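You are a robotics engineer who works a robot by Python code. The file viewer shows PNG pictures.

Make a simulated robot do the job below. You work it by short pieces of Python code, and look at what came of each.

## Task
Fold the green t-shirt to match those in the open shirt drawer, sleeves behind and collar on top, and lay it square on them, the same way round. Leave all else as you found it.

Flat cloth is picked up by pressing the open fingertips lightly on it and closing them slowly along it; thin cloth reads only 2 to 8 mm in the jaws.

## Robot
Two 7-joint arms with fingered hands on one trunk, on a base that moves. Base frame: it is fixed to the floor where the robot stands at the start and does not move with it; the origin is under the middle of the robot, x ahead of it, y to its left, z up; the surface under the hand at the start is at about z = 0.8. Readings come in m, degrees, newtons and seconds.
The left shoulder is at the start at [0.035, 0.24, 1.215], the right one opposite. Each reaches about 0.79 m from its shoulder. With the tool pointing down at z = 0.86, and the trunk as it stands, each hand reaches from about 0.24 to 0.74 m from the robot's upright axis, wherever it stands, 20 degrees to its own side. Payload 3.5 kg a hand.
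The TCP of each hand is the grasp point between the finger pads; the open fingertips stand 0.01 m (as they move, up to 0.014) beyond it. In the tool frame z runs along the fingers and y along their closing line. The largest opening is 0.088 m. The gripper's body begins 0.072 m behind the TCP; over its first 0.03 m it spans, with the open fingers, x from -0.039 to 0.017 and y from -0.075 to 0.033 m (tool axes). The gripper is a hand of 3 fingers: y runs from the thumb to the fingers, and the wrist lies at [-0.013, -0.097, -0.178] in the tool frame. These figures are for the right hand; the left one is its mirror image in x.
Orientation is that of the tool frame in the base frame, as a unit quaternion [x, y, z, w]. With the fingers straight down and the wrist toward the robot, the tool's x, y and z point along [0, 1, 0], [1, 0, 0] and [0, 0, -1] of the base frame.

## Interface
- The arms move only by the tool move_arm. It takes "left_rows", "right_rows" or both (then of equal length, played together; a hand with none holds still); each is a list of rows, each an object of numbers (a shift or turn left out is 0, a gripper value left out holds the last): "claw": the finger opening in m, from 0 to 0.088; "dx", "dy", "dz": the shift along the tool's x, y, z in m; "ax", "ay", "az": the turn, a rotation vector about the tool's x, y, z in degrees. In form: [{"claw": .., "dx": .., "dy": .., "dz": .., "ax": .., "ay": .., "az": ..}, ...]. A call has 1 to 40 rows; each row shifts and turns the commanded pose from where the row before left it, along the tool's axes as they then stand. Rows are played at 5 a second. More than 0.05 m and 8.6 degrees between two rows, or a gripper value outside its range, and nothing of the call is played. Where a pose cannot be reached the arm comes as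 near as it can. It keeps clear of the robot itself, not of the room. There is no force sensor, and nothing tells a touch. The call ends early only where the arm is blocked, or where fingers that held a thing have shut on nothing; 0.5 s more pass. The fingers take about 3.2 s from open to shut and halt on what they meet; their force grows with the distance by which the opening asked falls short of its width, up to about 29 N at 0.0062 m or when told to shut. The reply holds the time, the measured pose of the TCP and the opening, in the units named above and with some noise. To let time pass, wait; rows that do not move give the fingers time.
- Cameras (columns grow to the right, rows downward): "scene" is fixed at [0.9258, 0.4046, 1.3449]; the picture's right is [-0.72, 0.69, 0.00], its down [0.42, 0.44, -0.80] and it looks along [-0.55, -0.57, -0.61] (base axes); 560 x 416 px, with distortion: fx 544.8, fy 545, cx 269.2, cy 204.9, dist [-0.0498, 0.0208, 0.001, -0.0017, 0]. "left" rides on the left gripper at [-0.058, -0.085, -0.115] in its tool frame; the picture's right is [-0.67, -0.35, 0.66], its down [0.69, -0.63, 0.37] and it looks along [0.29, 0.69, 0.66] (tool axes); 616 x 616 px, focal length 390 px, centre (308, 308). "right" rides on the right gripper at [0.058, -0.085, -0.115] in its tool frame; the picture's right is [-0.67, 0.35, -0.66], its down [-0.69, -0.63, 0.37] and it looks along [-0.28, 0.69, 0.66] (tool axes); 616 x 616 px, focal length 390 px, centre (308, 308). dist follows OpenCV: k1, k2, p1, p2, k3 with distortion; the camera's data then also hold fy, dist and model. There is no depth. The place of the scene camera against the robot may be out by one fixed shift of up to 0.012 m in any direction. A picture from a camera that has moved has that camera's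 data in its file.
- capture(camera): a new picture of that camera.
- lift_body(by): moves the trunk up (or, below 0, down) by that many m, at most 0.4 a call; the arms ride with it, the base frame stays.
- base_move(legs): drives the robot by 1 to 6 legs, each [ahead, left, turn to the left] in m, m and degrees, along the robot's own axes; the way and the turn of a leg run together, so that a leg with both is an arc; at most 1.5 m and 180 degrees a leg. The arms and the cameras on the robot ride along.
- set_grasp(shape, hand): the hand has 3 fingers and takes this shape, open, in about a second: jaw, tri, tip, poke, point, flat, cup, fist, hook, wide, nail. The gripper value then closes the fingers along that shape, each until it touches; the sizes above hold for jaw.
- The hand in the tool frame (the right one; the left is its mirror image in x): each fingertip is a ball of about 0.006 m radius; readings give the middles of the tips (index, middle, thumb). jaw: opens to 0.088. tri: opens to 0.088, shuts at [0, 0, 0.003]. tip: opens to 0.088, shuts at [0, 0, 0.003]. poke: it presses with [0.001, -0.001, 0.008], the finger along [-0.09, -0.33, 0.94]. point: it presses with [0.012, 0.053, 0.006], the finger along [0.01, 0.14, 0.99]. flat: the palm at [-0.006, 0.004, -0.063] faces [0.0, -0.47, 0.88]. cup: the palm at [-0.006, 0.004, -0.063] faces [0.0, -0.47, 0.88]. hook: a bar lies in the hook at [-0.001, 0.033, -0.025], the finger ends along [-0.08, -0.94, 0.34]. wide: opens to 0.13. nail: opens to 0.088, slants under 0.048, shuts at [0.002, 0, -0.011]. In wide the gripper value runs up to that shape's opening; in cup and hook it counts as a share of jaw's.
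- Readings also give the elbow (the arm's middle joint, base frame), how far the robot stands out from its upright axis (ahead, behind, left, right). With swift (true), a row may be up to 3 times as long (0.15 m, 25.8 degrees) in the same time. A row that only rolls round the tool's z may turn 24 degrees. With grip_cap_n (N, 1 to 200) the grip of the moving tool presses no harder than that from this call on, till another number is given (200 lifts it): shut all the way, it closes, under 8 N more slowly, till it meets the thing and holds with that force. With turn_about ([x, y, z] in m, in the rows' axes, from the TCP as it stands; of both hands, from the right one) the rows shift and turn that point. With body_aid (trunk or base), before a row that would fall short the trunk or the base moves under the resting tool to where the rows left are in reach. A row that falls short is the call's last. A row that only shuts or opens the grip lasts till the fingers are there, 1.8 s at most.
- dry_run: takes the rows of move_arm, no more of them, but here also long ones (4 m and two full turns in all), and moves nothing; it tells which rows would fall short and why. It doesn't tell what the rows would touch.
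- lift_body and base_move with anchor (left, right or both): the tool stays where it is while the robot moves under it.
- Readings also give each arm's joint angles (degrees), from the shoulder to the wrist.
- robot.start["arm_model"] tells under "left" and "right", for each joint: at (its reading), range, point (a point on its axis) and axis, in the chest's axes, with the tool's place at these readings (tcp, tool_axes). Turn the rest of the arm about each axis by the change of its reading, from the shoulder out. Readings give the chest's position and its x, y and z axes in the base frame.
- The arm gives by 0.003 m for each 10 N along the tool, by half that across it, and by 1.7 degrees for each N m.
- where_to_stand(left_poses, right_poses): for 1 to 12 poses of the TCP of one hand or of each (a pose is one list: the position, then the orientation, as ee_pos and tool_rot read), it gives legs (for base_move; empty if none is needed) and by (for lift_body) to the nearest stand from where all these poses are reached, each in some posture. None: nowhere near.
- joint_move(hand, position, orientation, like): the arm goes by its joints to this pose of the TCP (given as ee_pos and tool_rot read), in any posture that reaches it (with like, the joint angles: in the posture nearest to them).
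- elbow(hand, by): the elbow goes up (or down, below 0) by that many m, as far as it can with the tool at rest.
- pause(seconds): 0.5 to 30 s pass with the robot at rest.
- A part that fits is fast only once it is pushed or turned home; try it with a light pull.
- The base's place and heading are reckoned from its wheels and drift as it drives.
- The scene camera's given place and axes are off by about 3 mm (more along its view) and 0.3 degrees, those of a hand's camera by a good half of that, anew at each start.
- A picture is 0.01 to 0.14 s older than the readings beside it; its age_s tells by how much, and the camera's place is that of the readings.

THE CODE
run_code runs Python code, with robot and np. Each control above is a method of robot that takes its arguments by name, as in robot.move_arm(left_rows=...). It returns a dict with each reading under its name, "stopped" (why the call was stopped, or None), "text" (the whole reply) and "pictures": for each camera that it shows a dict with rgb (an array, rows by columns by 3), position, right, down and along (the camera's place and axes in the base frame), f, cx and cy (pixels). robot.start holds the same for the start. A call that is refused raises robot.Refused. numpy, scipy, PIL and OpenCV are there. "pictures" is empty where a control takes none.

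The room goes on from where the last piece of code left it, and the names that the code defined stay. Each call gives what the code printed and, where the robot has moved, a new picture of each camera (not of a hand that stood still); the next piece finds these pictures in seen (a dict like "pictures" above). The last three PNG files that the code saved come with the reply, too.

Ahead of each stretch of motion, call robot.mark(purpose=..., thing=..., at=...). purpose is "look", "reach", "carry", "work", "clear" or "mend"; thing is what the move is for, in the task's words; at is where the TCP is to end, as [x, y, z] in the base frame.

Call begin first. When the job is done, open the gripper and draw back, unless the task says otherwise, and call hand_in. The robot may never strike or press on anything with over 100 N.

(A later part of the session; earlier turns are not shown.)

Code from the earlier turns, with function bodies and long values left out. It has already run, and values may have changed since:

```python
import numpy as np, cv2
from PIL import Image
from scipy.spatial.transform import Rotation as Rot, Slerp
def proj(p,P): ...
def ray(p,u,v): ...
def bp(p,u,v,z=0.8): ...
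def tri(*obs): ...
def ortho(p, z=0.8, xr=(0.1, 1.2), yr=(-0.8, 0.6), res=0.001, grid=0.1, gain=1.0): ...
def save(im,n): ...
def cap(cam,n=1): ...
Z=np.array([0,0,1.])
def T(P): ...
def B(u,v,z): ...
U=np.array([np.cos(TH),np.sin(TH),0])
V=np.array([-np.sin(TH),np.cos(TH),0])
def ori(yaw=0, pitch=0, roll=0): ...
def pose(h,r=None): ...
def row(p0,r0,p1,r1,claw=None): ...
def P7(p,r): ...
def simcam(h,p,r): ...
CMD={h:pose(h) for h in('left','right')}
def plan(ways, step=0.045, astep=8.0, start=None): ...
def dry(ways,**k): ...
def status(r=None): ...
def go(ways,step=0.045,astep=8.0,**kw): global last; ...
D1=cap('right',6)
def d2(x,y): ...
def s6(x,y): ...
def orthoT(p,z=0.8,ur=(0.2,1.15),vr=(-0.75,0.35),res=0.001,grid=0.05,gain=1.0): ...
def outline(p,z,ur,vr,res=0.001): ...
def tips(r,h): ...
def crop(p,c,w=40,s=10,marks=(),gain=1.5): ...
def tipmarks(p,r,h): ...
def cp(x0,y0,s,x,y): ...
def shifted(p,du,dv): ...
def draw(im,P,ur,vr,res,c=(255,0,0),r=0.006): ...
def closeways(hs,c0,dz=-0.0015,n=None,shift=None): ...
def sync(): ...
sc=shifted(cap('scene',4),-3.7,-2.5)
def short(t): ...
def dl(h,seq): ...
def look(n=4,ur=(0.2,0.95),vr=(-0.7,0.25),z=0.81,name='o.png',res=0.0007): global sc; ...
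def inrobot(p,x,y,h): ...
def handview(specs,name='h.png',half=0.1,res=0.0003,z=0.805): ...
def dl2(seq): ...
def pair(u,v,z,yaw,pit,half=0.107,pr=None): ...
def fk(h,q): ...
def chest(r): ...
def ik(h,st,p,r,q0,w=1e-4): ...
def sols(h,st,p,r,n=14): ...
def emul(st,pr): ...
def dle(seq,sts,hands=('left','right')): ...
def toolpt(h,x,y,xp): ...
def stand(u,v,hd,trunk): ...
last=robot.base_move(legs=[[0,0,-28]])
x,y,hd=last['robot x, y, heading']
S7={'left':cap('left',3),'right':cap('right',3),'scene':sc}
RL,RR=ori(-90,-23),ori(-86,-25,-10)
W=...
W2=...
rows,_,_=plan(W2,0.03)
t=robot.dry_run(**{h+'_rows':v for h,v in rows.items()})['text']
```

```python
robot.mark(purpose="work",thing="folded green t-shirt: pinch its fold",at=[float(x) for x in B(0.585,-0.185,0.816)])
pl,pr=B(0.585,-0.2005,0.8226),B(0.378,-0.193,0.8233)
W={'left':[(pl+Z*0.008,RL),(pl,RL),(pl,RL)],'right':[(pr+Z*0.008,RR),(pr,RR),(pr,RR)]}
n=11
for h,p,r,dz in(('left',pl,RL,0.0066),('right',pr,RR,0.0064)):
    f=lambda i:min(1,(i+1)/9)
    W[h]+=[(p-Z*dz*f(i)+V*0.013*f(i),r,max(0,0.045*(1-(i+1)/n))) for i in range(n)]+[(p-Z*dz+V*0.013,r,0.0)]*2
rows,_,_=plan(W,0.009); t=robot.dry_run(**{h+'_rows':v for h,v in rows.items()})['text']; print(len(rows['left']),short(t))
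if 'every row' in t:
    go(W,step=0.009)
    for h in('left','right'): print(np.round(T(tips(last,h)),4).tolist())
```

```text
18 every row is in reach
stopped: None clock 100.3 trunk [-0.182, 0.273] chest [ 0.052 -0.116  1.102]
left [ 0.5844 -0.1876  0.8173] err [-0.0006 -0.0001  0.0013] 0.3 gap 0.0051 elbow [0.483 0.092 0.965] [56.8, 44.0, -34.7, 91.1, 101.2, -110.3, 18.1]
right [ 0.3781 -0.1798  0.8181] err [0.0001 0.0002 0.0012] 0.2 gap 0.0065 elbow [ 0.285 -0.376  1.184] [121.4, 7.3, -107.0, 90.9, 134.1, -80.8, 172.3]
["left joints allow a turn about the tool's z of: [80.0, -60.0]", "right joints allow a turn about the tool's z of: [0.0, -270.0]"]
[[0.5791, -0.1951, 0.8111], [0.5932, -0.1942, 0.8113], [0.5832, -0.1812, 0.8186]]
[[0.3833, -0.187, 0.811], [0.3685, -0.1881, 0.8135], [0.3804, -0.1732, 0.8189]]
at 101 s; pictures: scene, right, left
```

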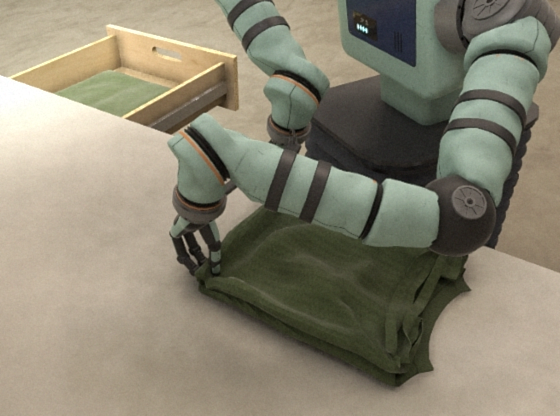

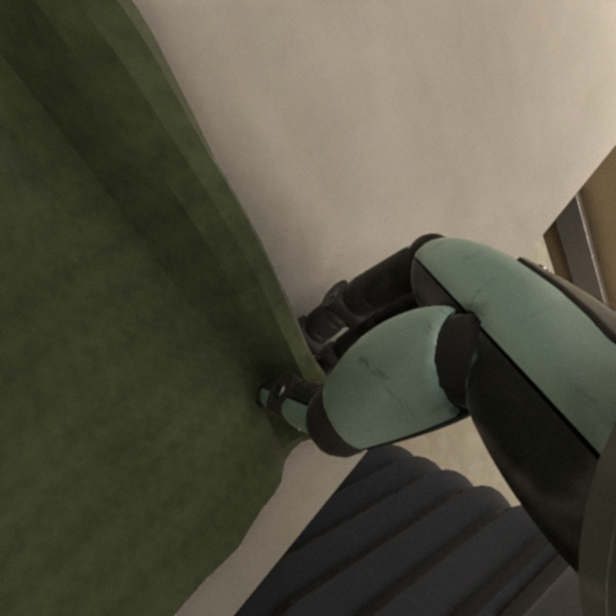

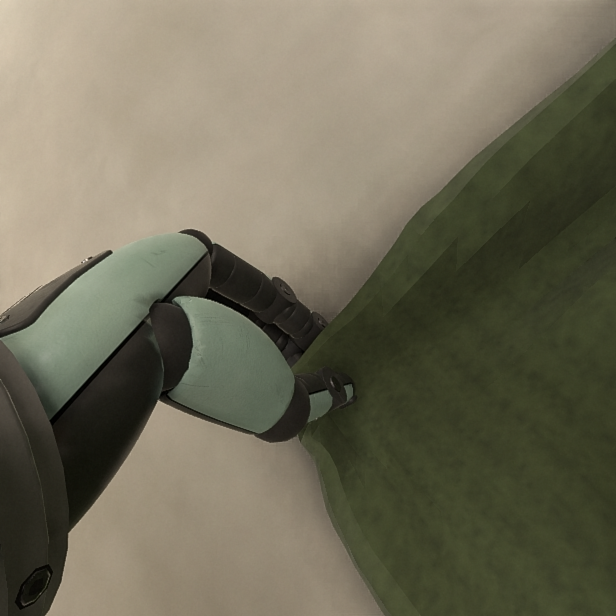

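```python
robot.mark(purpose="carry",thing="folded green t-shirt to the shirt drawer",at=[float(x) for x in B(-0.05,-0.836,0.70)])
seq=[(-0.001,0.828,-23),(0.003,0.85,-20),(0.012,0.885,-14),(0.026,0.925,-8)]
W={'left':[(B(0.586,-0.186+dv,z),ori(-90,p)) for dv,z,p in seq],'right':[(B(0.377,-0.181+dv,z+0.001),ori(-86+2*i,-25,-10)) for i,(dv,z,p) in enumerate(seq)]}
rows,_,_=plan(W,[0.007,0.012,0.018,0.022]); t=robot.dry_run(**{h+'_rows':v for h,v in rows.items()})['text']; print(len(rows['left']),short(t))
if 'every row' in t: go(W,step=[0.007,0.012,0.018,0.022])
```

```text
9 every row is in reach
stopped: None clock 103.8 trunk [-0.182, 0.273] chest [ 0.053 -0.116  1.102]
left [ 0.5856 -0.1588  0.9245] err [-0.0004  0.0012 -0.0005] 0.3 gap 0.004 elbow [0.486 0.151 1.   ] [54.6, 55.9, -21.1, 103.0, 115.2, -107.4, 17.6]
right [ 0.3771 -0.1548  0.9256] err [ 0.0001  0.0002 -0.0004] 0.2 gap 0.0054 elbow [ 0.263 -0.366  1.252] [133.5, 11.4, -98.9, 91.7, 148.0, -91.2, 168.6]
["left joints allow a turn about the tool's z of: [60.0, -110.0]", "right joints allow a turn about the tool's z of: [0.0, -210.0]"]
at 104 s; pictures: scene, right, left
```

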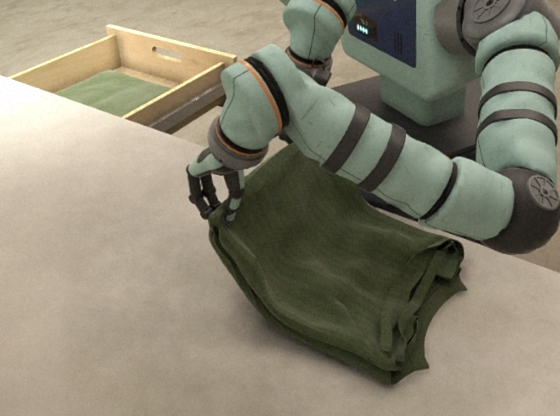

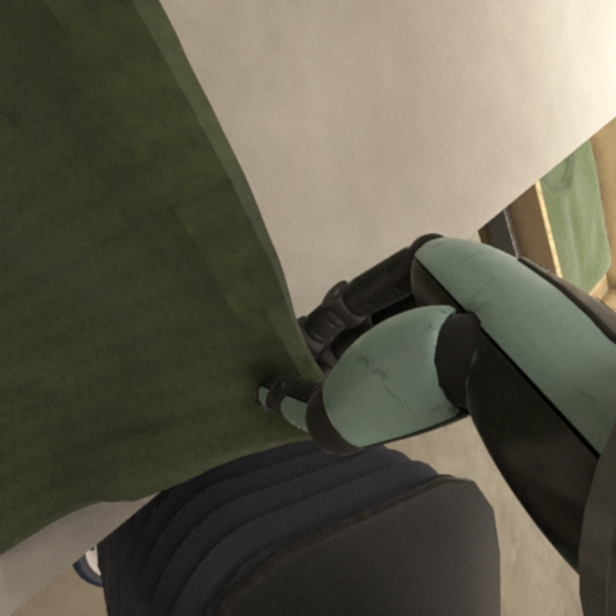

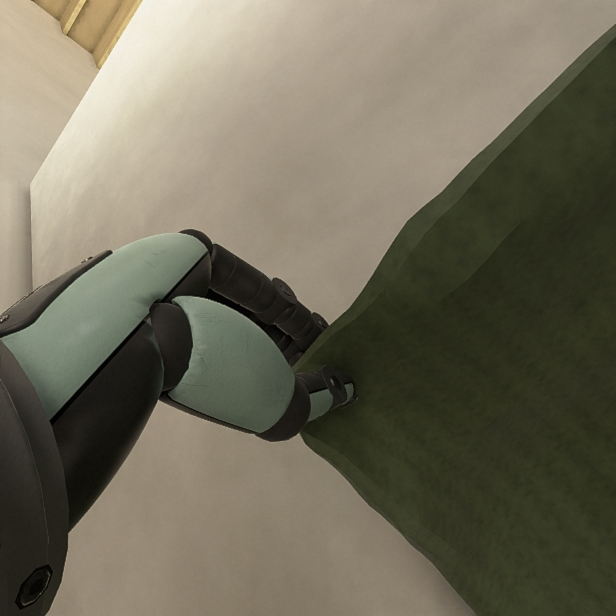

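```python
last=robot.lift_body(by=0.255)
status(); print(last['text'][:200]); print(last['chest axes']); 
```

```text
stopped: None clock 107.5 trunk [-0.437, 0.018] chest [ 0.002 -0.087  1.362]
left [ 0.5866 -0.1586  1.1786] err [0.0006 0.0014 0.2536] 0.2 gap 0.004 elbow [0.453 0.157 1.318] [58.9, 55.6, -43.4, 86.1, 115.4, -89.9, 1.6]
right [ 0.3778 -0.1554  1.1793] err [ 0.0008 -0.0004  0.2533] 0.1 gap 0.0052 elbow [ 0.213 -0.329  1.511] [122.6, 6.3, -105.5, 79.8, 150.8, -88.2, 154.3]
clock: 107.5
left_ee_pos: [0.6074, -0.0173, 1.1786]
left_tool_rot: [0.991, 0.116, -0.007, -0.069]
left_finger_gap: 0.004
left_shape: jaw
left_fingertips: [[-0.0052, 0.0081, 0.004], [0.0065, 0.0081, 0.
[[0.9638, -0.2665, -0.0041], [0.2665, 0.9638, -0.0019], [0.0045, 0.0008, 1.0]]
at 108 s; pictures: scene, right, left
```

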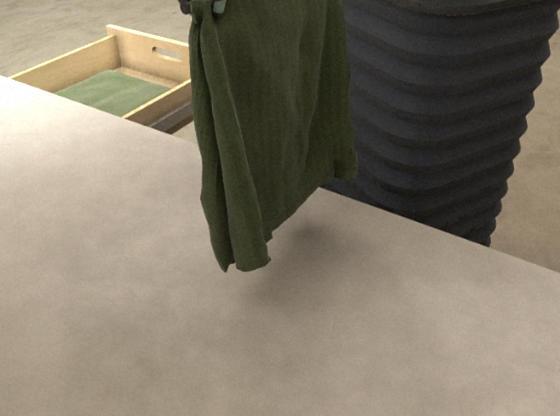

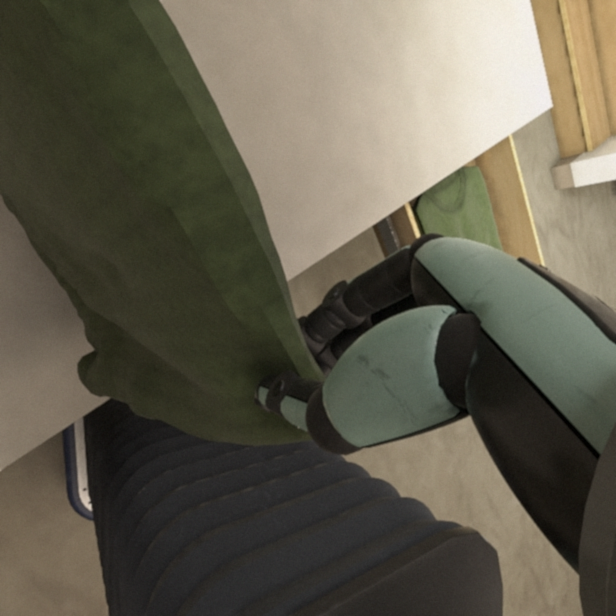

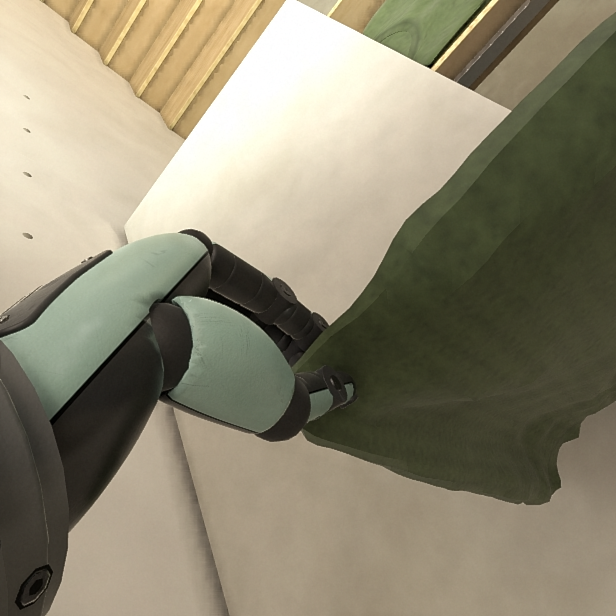

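```python
sync()
s_=cap('scene',3); Image.fromarray(np.clip(s_['rgb'][0:300,150:400]*1.7,0,255).astype(np.uint8)).resize((750,900),Image.BICUBIC).save('hang.png')
x,y,hd=last['robot x, y, heading']; bu,bv,_=T(np.array([x,y,0])); hr=hd-13.5; print(bu,bv,hr)
mid0=T((CMD['left'][0]+CMD['right'][0])/2); mid1=np.array([bu+0.56*np.cos(np.radians(hr)),bv+0.56*np.sin(np.radians(hr)),1.18])
W={'left':[],'right':[]}; N=16
for i in range(1,N+1):
    s=i/N; s=s*s*(3-2*s)*0.5+s*0.5
    m=mid0+(mid1-mid0)*s; yaw=-90+(hr+90)*s
    pl,pr=pair(m[0],m[1],m[2],yaw,0,half=0.105)
    W['left'].append((pl[0],ori(yaw,-8+8*s))); W['right'].append((pr[0],ori(yaw+10*(1-s),-25+25*s,-10*(1-s))))
rows,_,_=plan(W,0.03); t=robot.dry_run(**{h+'_rows':v for h,v in rows.items()})['text']; print(len(rows['left']),short(t))
if 'every row' in t: go(W,step=0.03)
```

```text
0.022100825802463395 -0.09899456297620171 -28.9
16 every row is in reach
stopped: None clock 117.0 trunk [-0.437, 0.018] chest [ 1.000e-03 -8.900e-02  1.362e+00]
left [ 0.5626 -0.2798  1.1816] err [-0.0005 -0.0021  0.0016] 0.2 gap 0.0027 elbow [0.461 0.064 1.329] [70.6, 41.5, -58.9, 93.5, 76.8, -96.5, 92.8]
right [ 0.4598 -0.4623  1.1817] err [-0.0018 -0.0008  0.0017] 0.3 gap 0.0043 elbow [ 0.127 -0.536  1.479] [104.1, 45.6, -107.1, 94.0, 85.1, -60.3, 98.9]
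["left joints allow a turn about the tool's z of: [120.0, -90.0]", "right joints allow a turn about the tool's z of: [90.0, -120.0]"]
at 117 s; pictures: scene, right, left, hang.png
```

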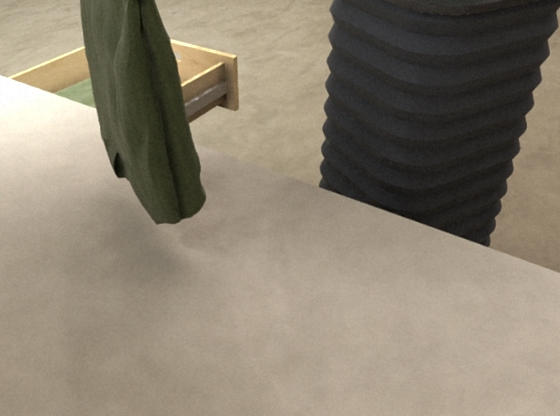

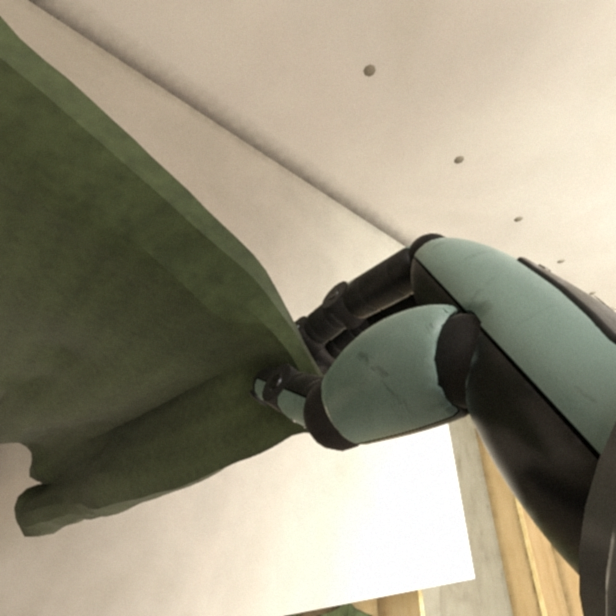

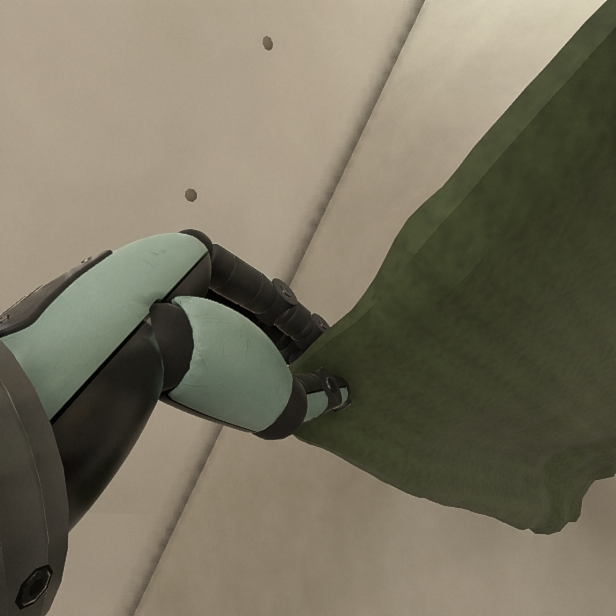

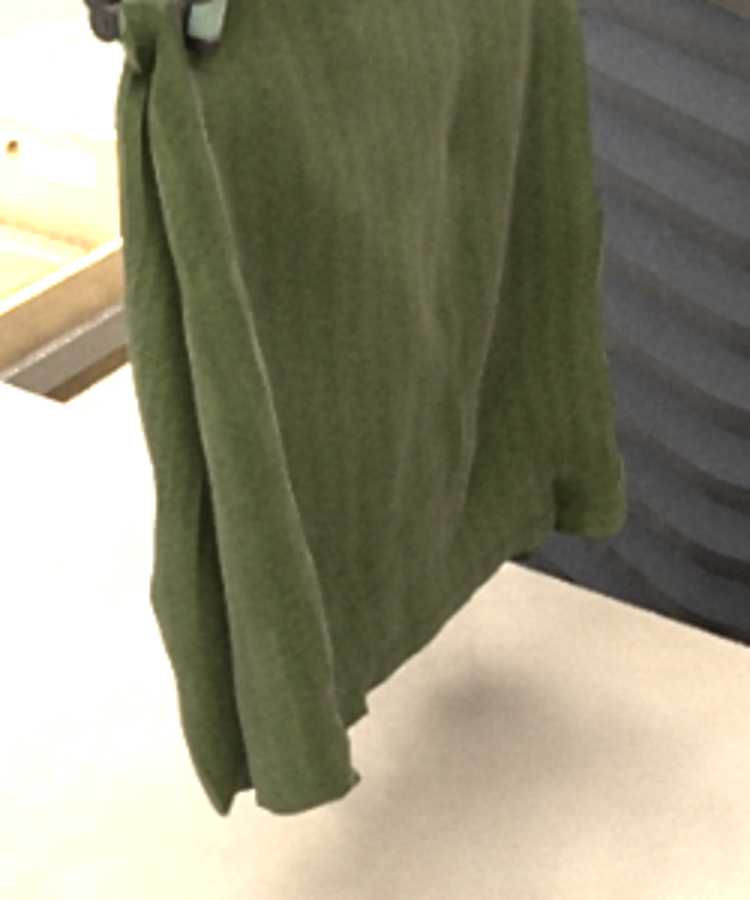

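```python
last=robot.base_move(legs=[[-0.382,-0.345,28.0]])
sync(); status(); x,y,hd=last['robot x, y, heading']; print(T(np.array([x,y,0])),hd)
```

```text
stopped: None clock 121.9 trunk [-0.436, 0.018] chest [-0.439 -0.329  1.362]
left [ 0.1462 -0.2325  1.1821] err [0. 0. 0.] 0.0 gap 0.0026 elbow [-0.104  0.024  1.329] [70.6, 41.5, -58.9, 93.5, 76.8, -96.5, 92.7]
right [ 0.1414 -0.4424  1.1822] err [0. 0. 0.] 0.0 gap 0.0041 elbow [-0.117 -0.662  1.479] [104.1, 45.6, -107.1, 93.9, 85.1, -60.3, 98.9]
[-0.41723693 -0.3281652   0.        ] 12.6
at 122 s; pictures: scene, right, left
```

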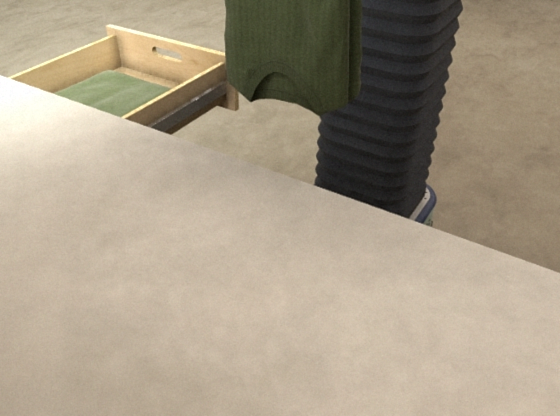

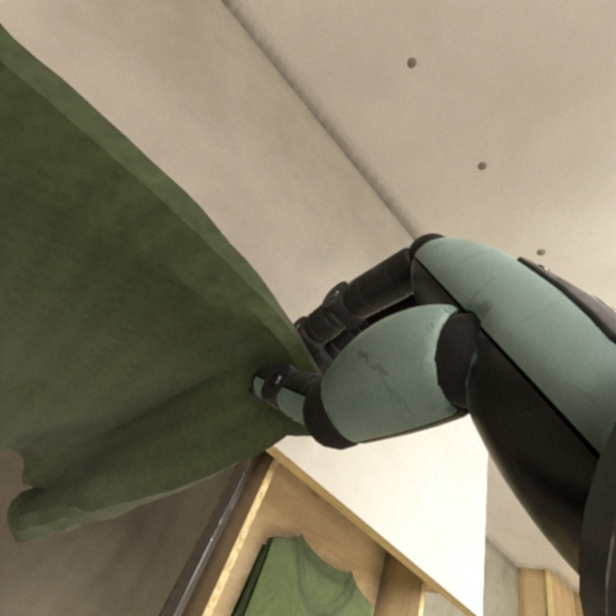

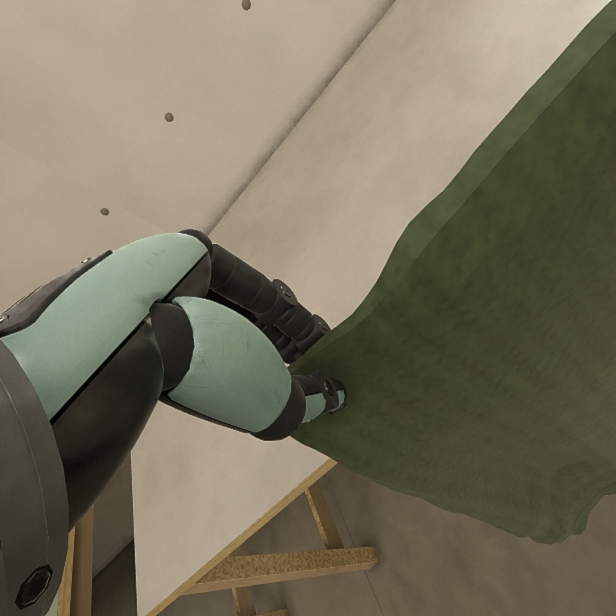

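```python
S8={'left':cap('left',3),'right':cap('right',4),'scene':shifted(cap('scene',4),-3.7,-2.5)}
print('edge L',[np.round(T(bp(S8['left'],x,y,0.8)),4) for x,y in[(138,615),(330,459)]])
print('edge R',[np.round(T(bp(S8['right'],x,y,0.8)),4) for x,y in[(274,446),(470,610)]])
save(orthoT(S8['right'],0.678,(-0.0,0.4),(-1.2,-0.65),0.0006,0.05,gain=1.2),'od.png')
save(orthoT(D1,0.678,(-0.2,0.4),(-1.2,-0.65),0.0006,0.05),'od1.png')
def bpu(p,x,y,u):
    o,d=ray(p,x,y); return T(o+d*(u-o@U)/(d@U))
for n,x,y in[('collar tip R',252,100),('collar tip L',316,113),('shoulder R',228,80),('shoulder L',352,103),('side R',226,20),('side L',352,20),('hem side L',361,60)]:
    print(n,np.round(bpu(S8['scene'],x,y,0.155),3))
Image.fromarray(np.clip(S8['scene']['rgb'][0:150,200:400]*2.0,0,255).astype(np.uint8)).resize((1200,900),Image.BICUBIC).save('hang.png')
```

```text
edge L [array([0.3372, 0.5484, 0.8   ]), array([0.321, 0.012, 0.8  ])]
edge R [array([ 0.3129, -0.6615,  0.8   ]), array([ 0.3071, -1.1968,  0.8   ])]
collar tip R [ 0.155 -0.392  0.836]
collar tip L [ 0.155 -0.244  0.849]
shoulder R [ 0.155 -0.451  0.866]
shoulder L [ 0.155 -0.173  0.89 ]
side R [ 0.155 -0.45   0.992]
side L [ 0.155 -0.188  1.04 ]
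hem side L [ 0.155 -0.164  0.975]
at 124 s; pictures: od.png, od1.png, hang.png
```

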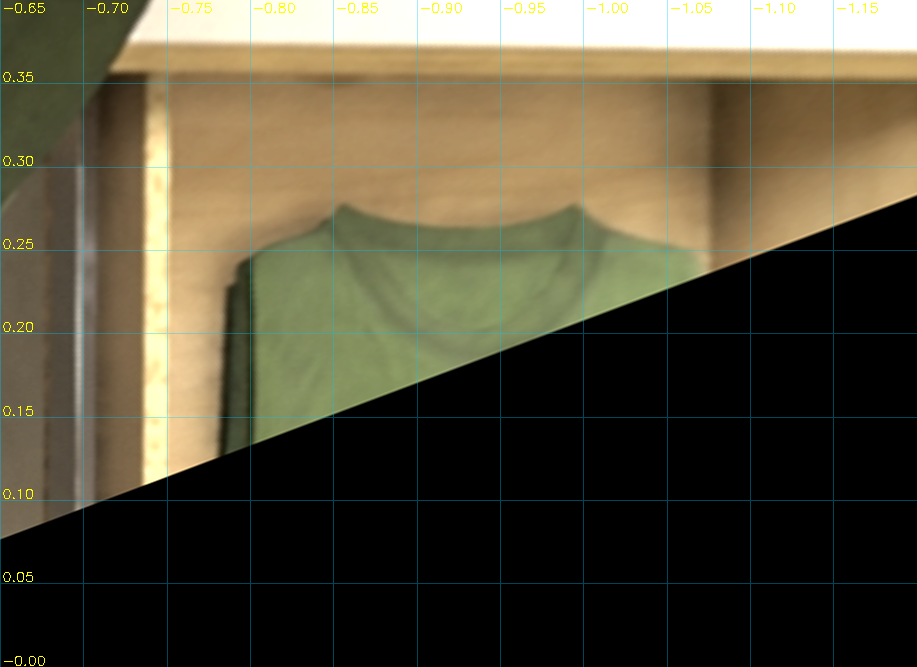

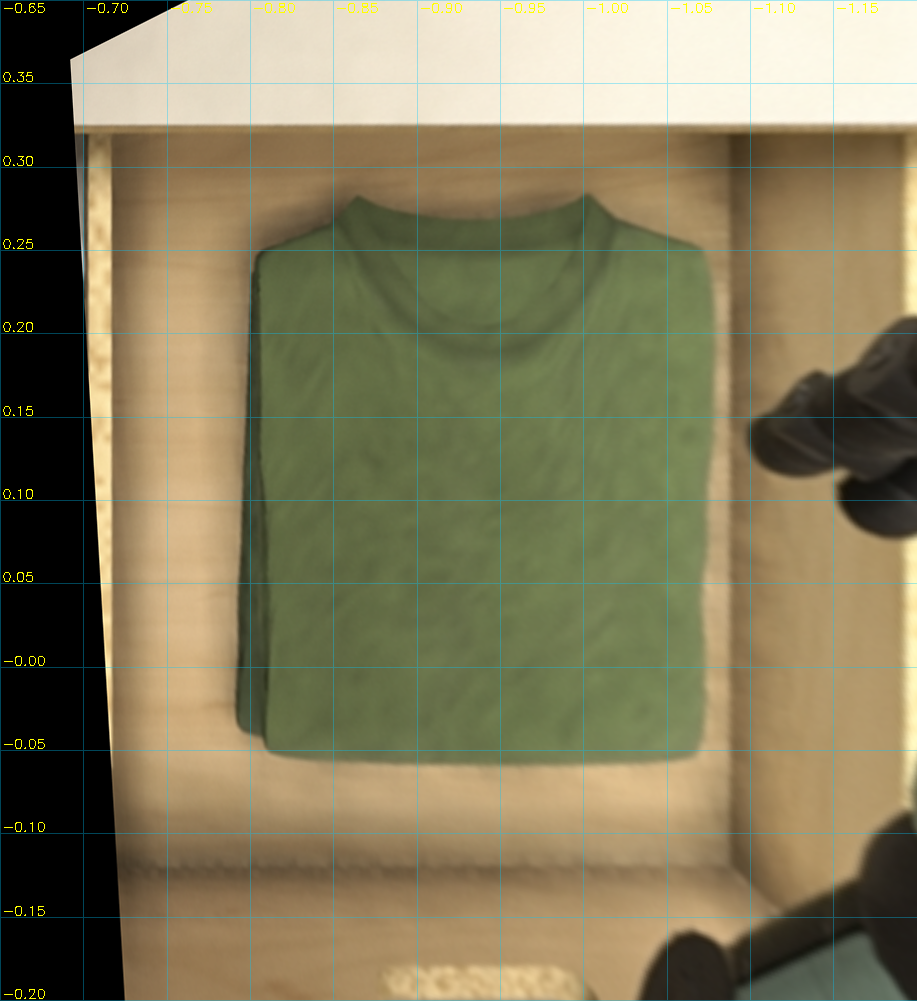

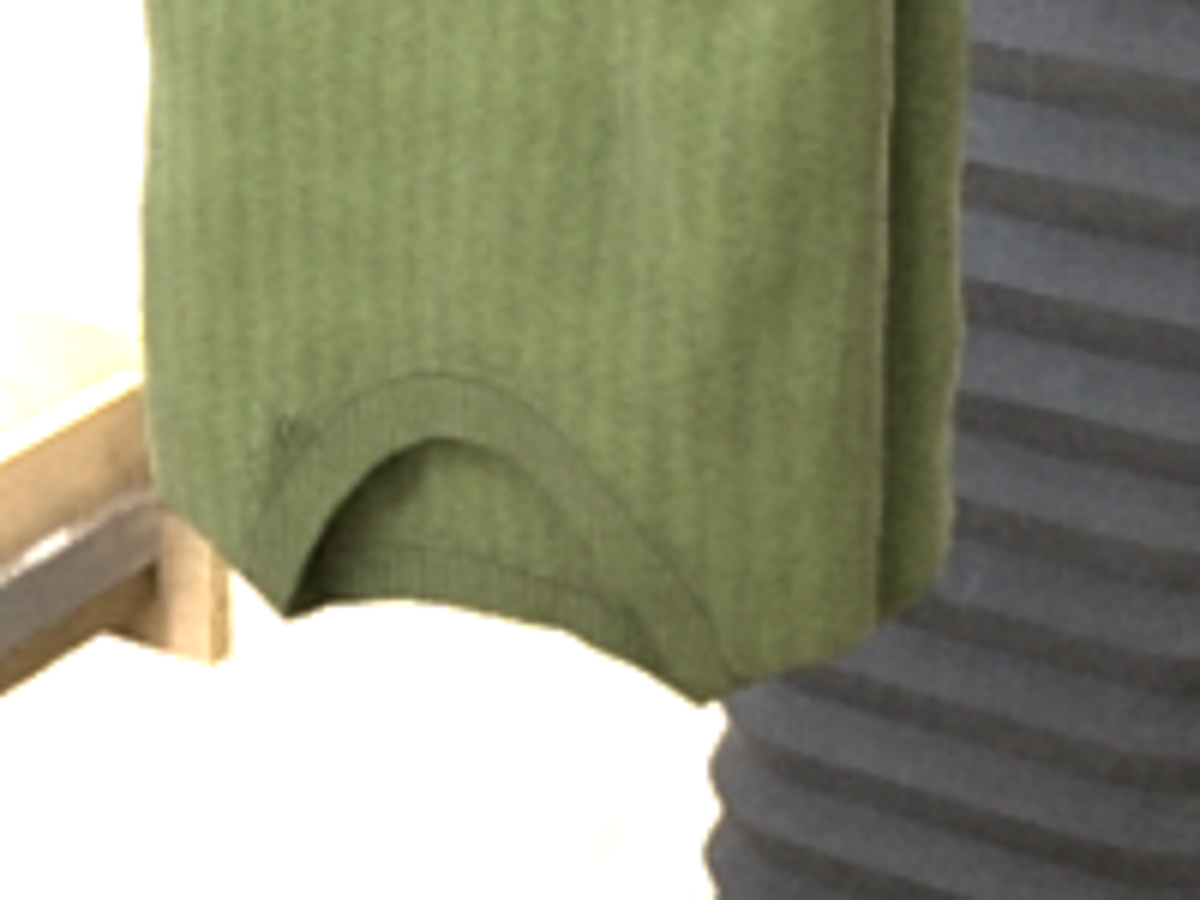

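```python
last=robot.base_move(legs=[[0,-0.597,0]])
sync(); status(); x,y,hd=last['robot x, y, heading']; print(T(np.array([x,y,0])),hd)
```

```text
stopped: None clock 127.8 trunk [-0.436, 0.018] chest [-0.45  -0.925  1.362]
left [ 0.1357 -0.8311  1.1813] err [0. 0. 0.] 0.0 gap 0.0026 elbow [-0.116 -0.577  1.329] [70.6, 41.5, -58.9, 93.5, 76.8, -96.5, 92.7]
right [ 0.1302 -1.0409  1.182 ] err [0. 0. 0.] 0.0 gap 0.0041 elbow [-0.13  -1.264  1.479] [104.1, 45.6, -107.1, 94.0, 85.1, -60.3, 98.9]
[-0.42238108 -0.93174118  0.        ] 12.2
at 128 s; pictures: scene, right, left
```

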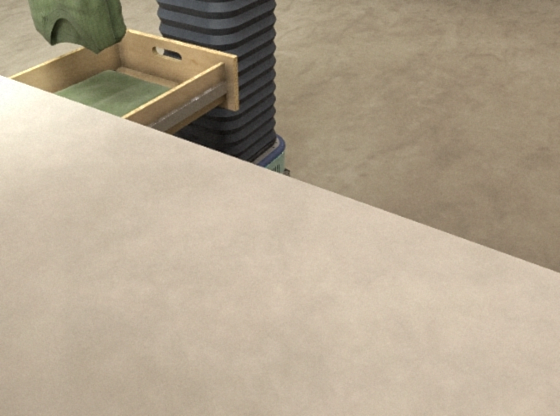

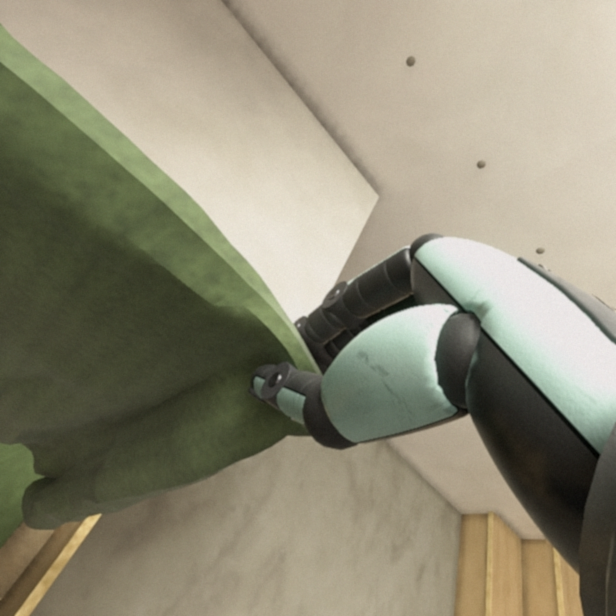

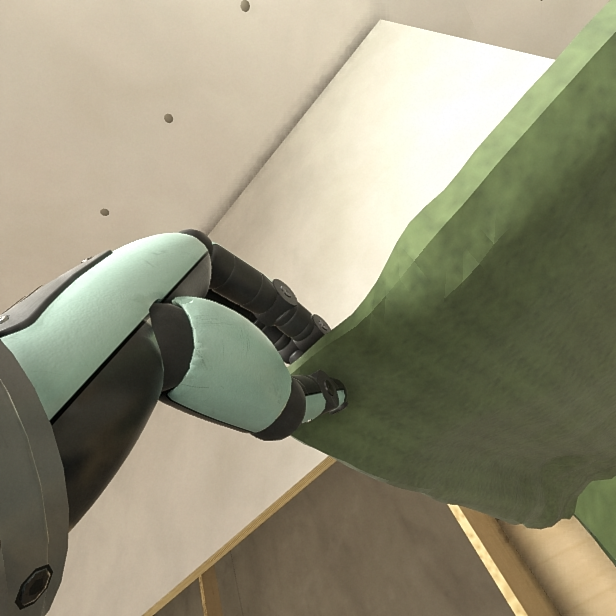

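```python
S9={'left':cap('left',4),'right':cap('right',4),'scene':shifted(cap('scene',6),-3.7,-2.5)}
e=[T(bp(S9['left'],x,y,0.8)) for x,y in[(143,615),(328,458)]]; print('edge L',np.round(e,4),np.degrees(np.arctan2(e[0][0]-e[1][0],e[0][1]-e[1][1])))
print('far corner',np.round(T(bp(S9['left'],381,20,0.8)),3),np.round(T(bp(S9['right'],379,195,0.8)),3),'end',np.round(T(bp(S9['left'],553,60,0.8)),3),np.round(T(bp(S9['right'],318,312,0.8)),3))
a=orthoT(S9['left'],0.745,(0.0,0.4),(-1.0,-0.6),0.0006,0.02,gain=1.3); b=orthoT(S9['right'],0.745,(0.0,0.4),(-1.28,-0.88),0.0006,0.02,gain=1.3)
save(np.hstack([a[:666,:666],b[:666,:666]]),'w.png')
for z in(0.745,): print('D1 walls',[np.round(T(bp(D1,*d2(x,y),z)),3) for x,y in[(62,150),(25,135),(752,395),(764,400)]])
Image.fromarray(np.clip(S9['scene']['rgb'][0:150,0:260]*1.3,0,255).astype(np.uint8)).resize((1560,900),Image.BICUBIC).save('hang.png')
```

```text
edge L [[ 0.3212 -0.0715  0.8   ]
 [ 0.3136 -0.5885  0.8   ]] 0.8507561270396032
far corner [ 1.101 -1.244  0.8  ] [ 1.108 -1.24   0.8  ] end [ 0.561 -1.237  0.8  ] [ 0.575 -1.231  0.8  ]
D1 walls [array([ 0.31 , -0.712,  0.745]), array([ 0.31 , -0.7  ,  0.745]), array([ 0.311, -1.12 ,  0.745]), array([ 0.311, -1.134,  0.745])]
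at 129 s; pictures: w.png, hang.png
```

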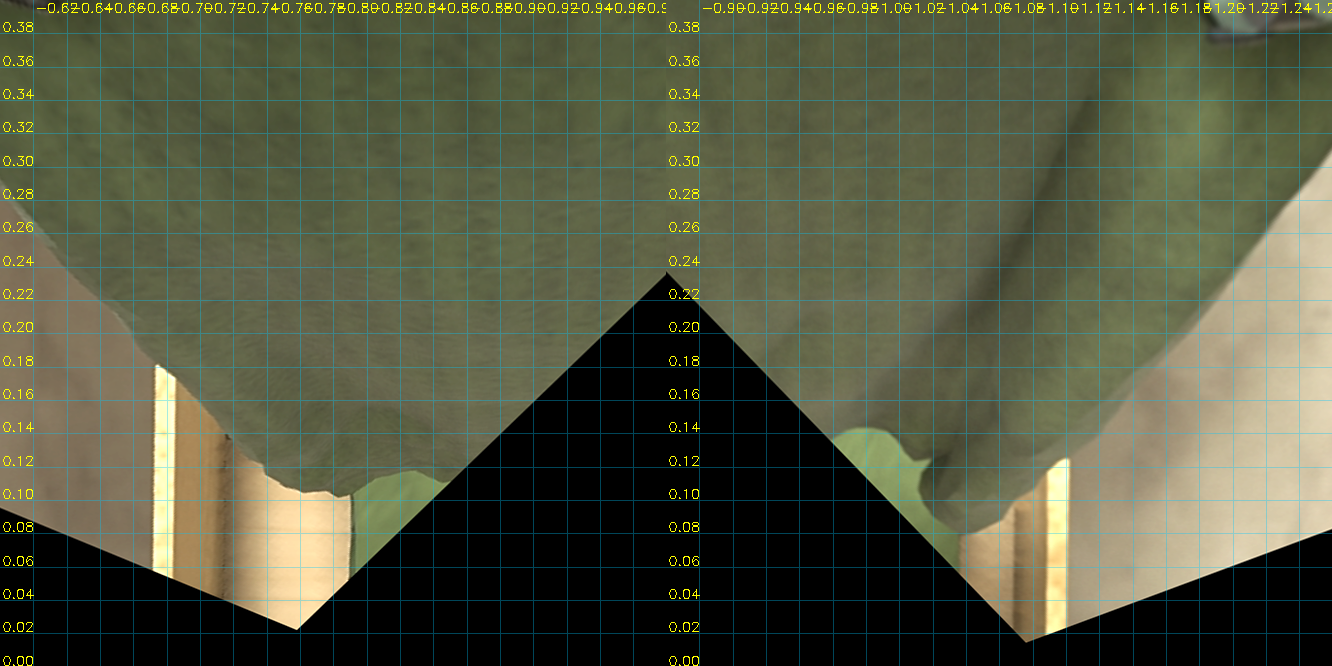

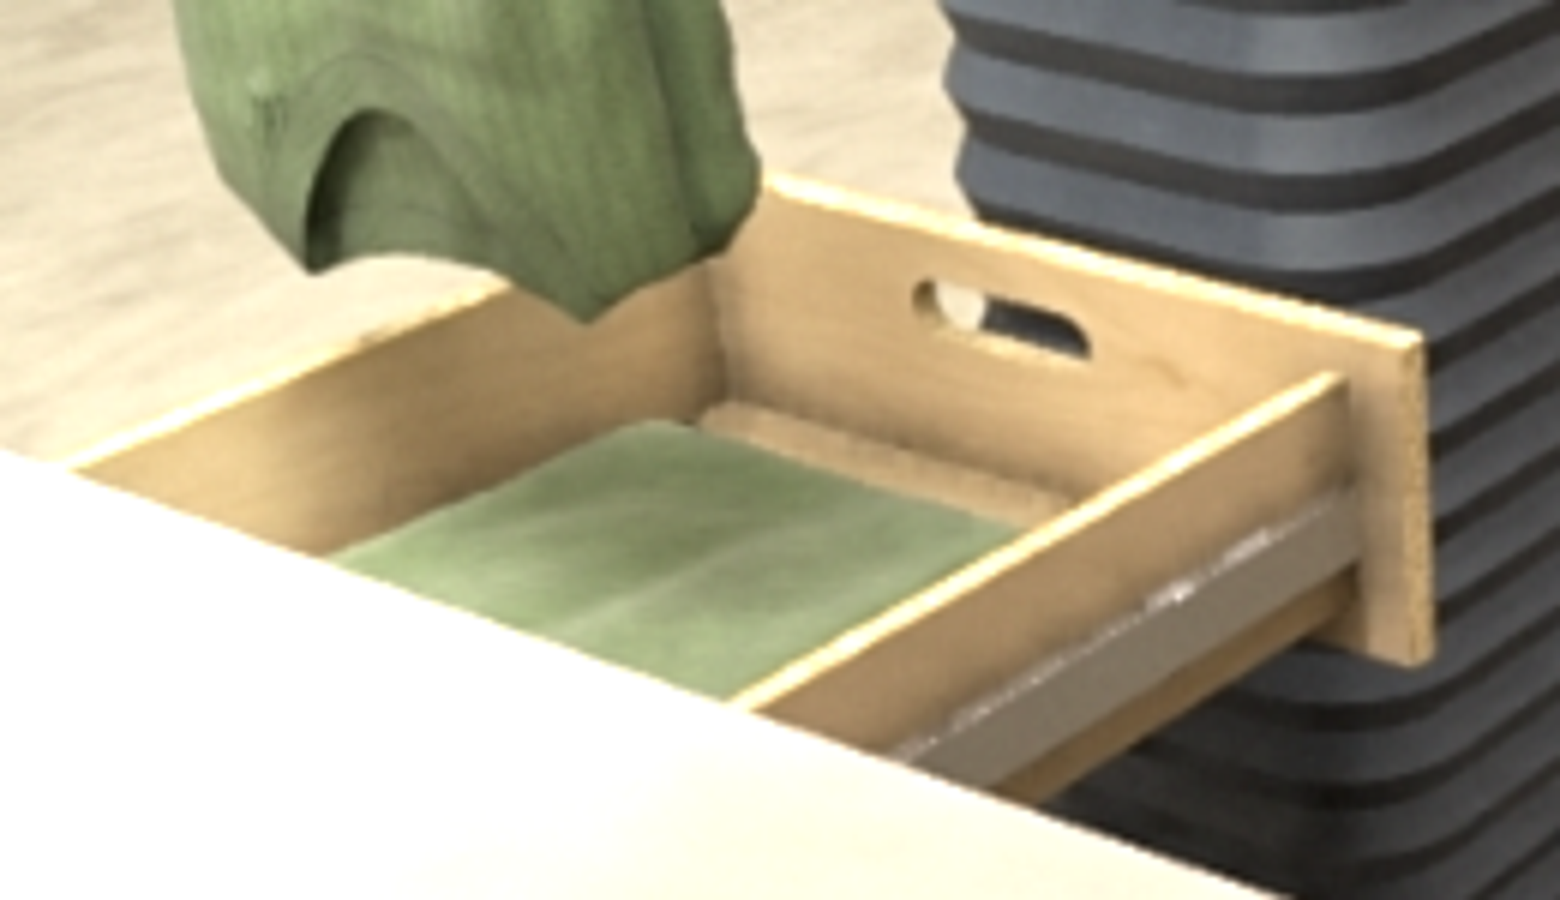

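```python
for u_ in(0.145,0.16):
    print([np.round(bpu(S9['scene'],x,y,u_),3) for x,y in[(52.0,45.0),(97.4,53.4),(37,30)]])
def lay(u,z,pit,half=0.105,dv=0.0):
    return pair(u,-0.933+dv-0.0148*(u-0.1),z,-0.85,pit,half=half)
x,y,hd=last['robot x, y, heading']; bu,bv,_=T(np.array([x,y,0]))
for db in(0,-0.05):
  for tr in('mid','low'):
    to,st=stand(bu+db,bv,hd-13.5,'top'),stand(bu+db,bv,hd-13.5,tr)
    z0={'mid':1.18,'low':1.29}[tr]
    for pe in(10,20,28):
        seq=[lay(0.277,z0,25),lay(0.277,1.035,25),lay(0.227,0.98,25),lay(0.126,0.88,25),lay(0.03,0.785,pe),lay(-0.045,0.718,pe)]
        print(db,tr,pe,dle(seq,[to]+[st]*5))
```

```text
[array([ 0.145, -1.024,  0.821]), array([ 0.145, -0.853,  0.834]), array([ 0.145, -1.072,  0.852])]
[array([ 0.16 , -1.003,  0.83 ]), array([ 0.16 , -0.835,  0.843]), array([ 0.16 , -1.05 ,  0.861])]
0 mid 10 every row is in reach
0 mid 20 every row is in reach
0 mid 28 every row is in reach
0 low 10 every row is in reach
0 low 20 every row is in reach
0 low 28 every row is in reach
-0.05 mid 10 every row is in reach
-0.05 mid 20 every row is in reach
-0.05 mid 28 every row is in reach
-0.05 low 10 every row is in reach
-0.05 low 20 every row is in reach
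-0.05 low 28 every row is in reach
at 129 s; pictures: scene
```

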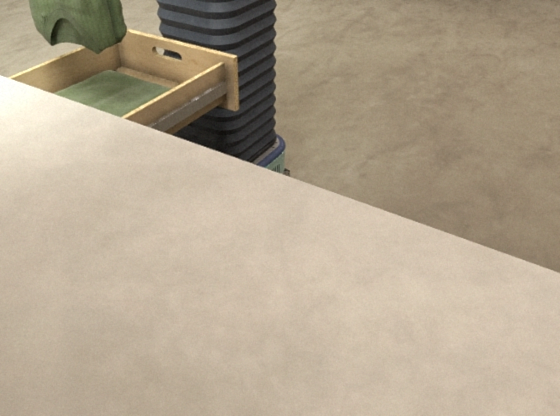

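```python
last=robot.lift_body(by=-0.125)
sync(); status()
s_=shifted(cap('scene',4),-3.7,-2.5); Image.fromarray(np.clip(s_['rgb'][0:150,0:260]*1.3,0,255).astype(np.uint8)).resize((1560,900),Image.BICUBIC).save('hang.png')
```

```text
stopped: None clock 131.6 trunk [-0.311, 0.143] chest [-0.433 -0.929  1.236]
left [ 0.1354 -0.8345  1.0581] err [0. 0. 0.] 0.0 gap 0.0026 elbow [-0.102 -0.571  1.193] [71.5, 43.2, -55.8, 98.5, 77.8, -101.5, 96.2]
right [ 0.1294 -1.0437  1.0581] err [0. 0. 0.] 0.0 gap 0.0041 elbow [-0.113 -1.298  1.292] [92.3, 50.1, -85.1, 99.2, 82.5, -79.5, 100.4]
at 133 s; pictures: scene, right, left, hang.png
```

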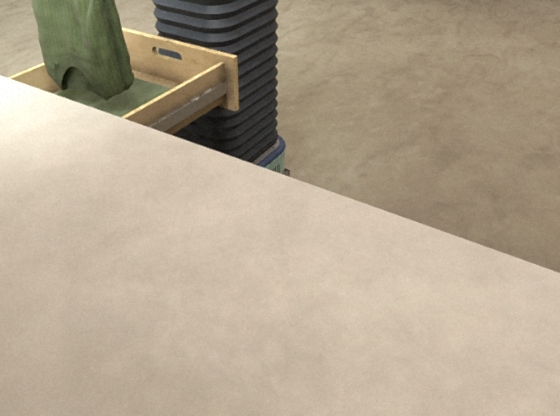

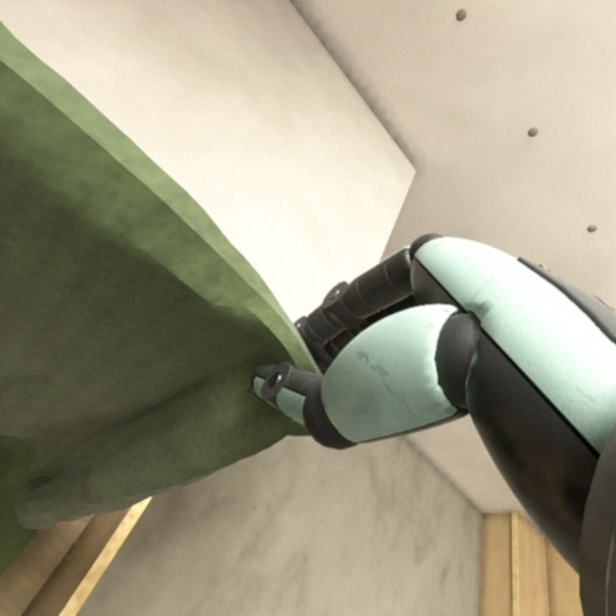

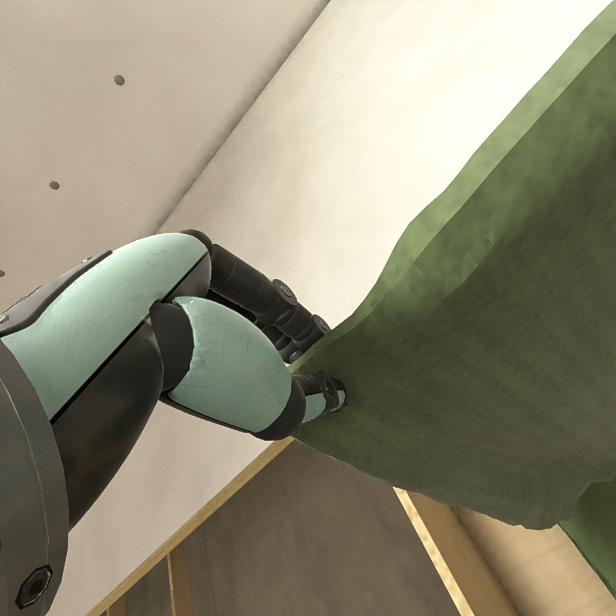

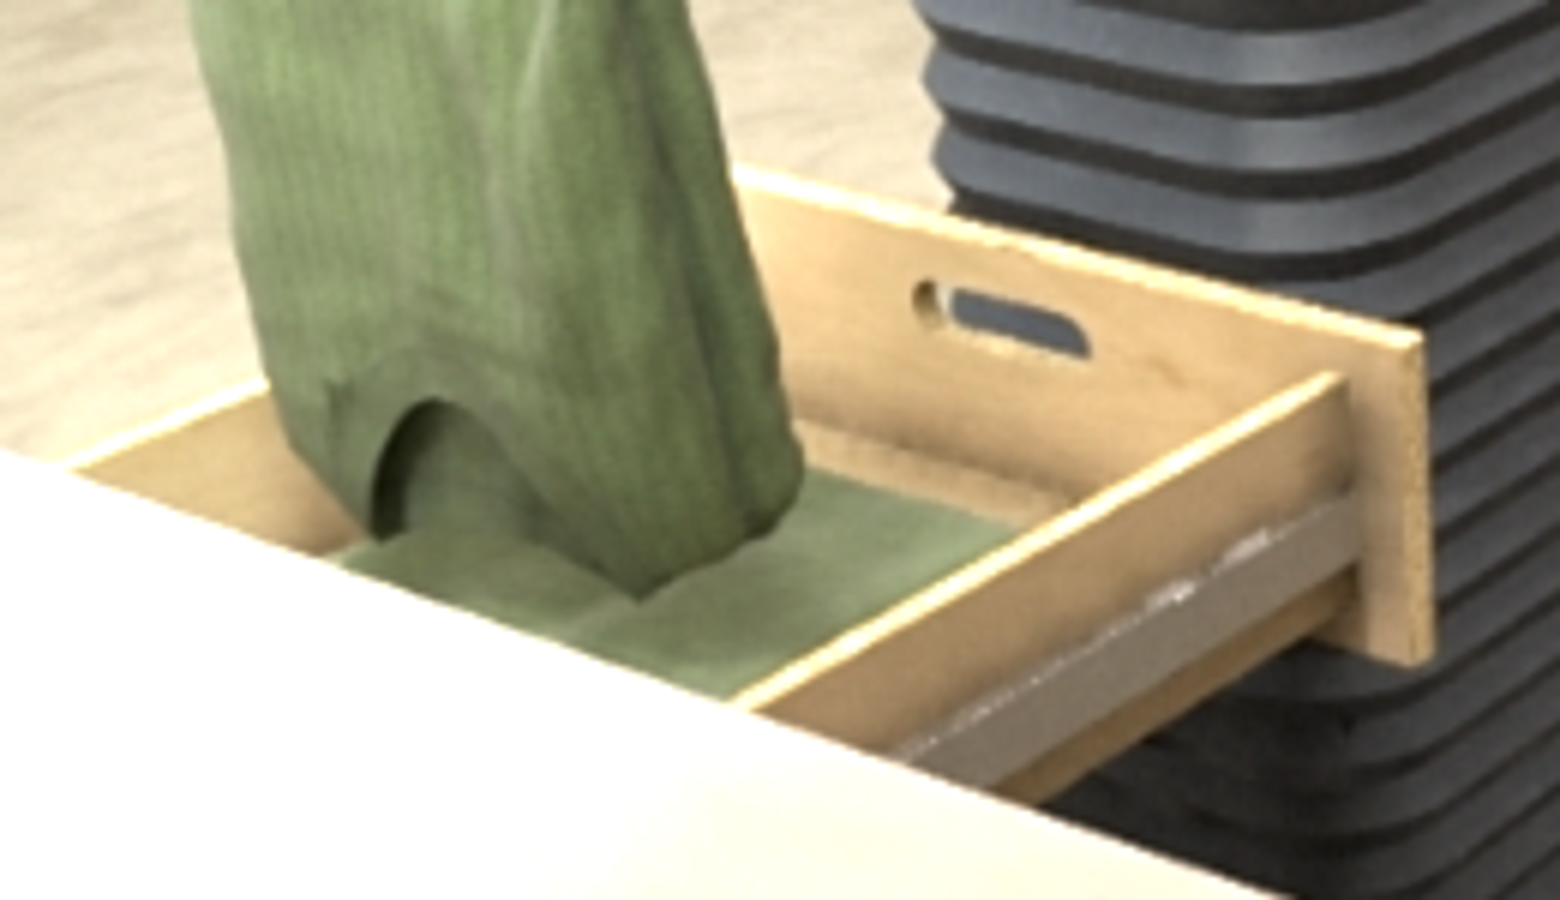

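```python
W={'left':[],'right':[]}; N=14
c0={h:CMD[h] for h in W}; tgt=dict(zip(('left','right'),lay(0.277,1.05,18)))
for i in range(1,N+1):
    s=i/N; s=s*s*(3-2*s)
    for h in W: W[h].append((c0[h][0]+(tgt[h][0]-c0[h][0])*s,c0[h][1]*Rot.from_rotvec((c0[h][1].inv()*tgt[h][1]).as_rotvec()*s)))
rows,_,_=plan(W,0.03); t=robot.dry_run(**{h+'_rows':v for h,v in rows.items()})['text']; print(len(rows['left']),short(t))
if 'every row' in t: go(W,step=0.03)
```

```text
14 every row is in reach
stopped: None clock 136.4 trunk [-0.311, 0.143] chest [-0.433 -0.929  1.236]
left [ 0.2794 -0.8305  1.0479] err [ 0.0008  0.0002 -0.0021] 0.3 gap 0.0014 elbow [-0.087 -0.626  1.178] [73.0, 32.2, -56.7, 67.8, 47.7, -68.7, 76.1]
right [ 0.2766 -1.0403  1.0485] err [ 0.0011  0.0003 -0.0015] 0.4 gap 0.0038 elbow [-0.088 -1.238  1.241] [86.7, 35.3, -82.5, 66.6, 56.8, -58.1, 87.6]
["left joints allow a turn about the tool's z of: [70.0, -60.0]", "right joints allow a turn about the tool's z of: [60.0, -30.0]"]
at 137 s; pictures: scene, right, left
```

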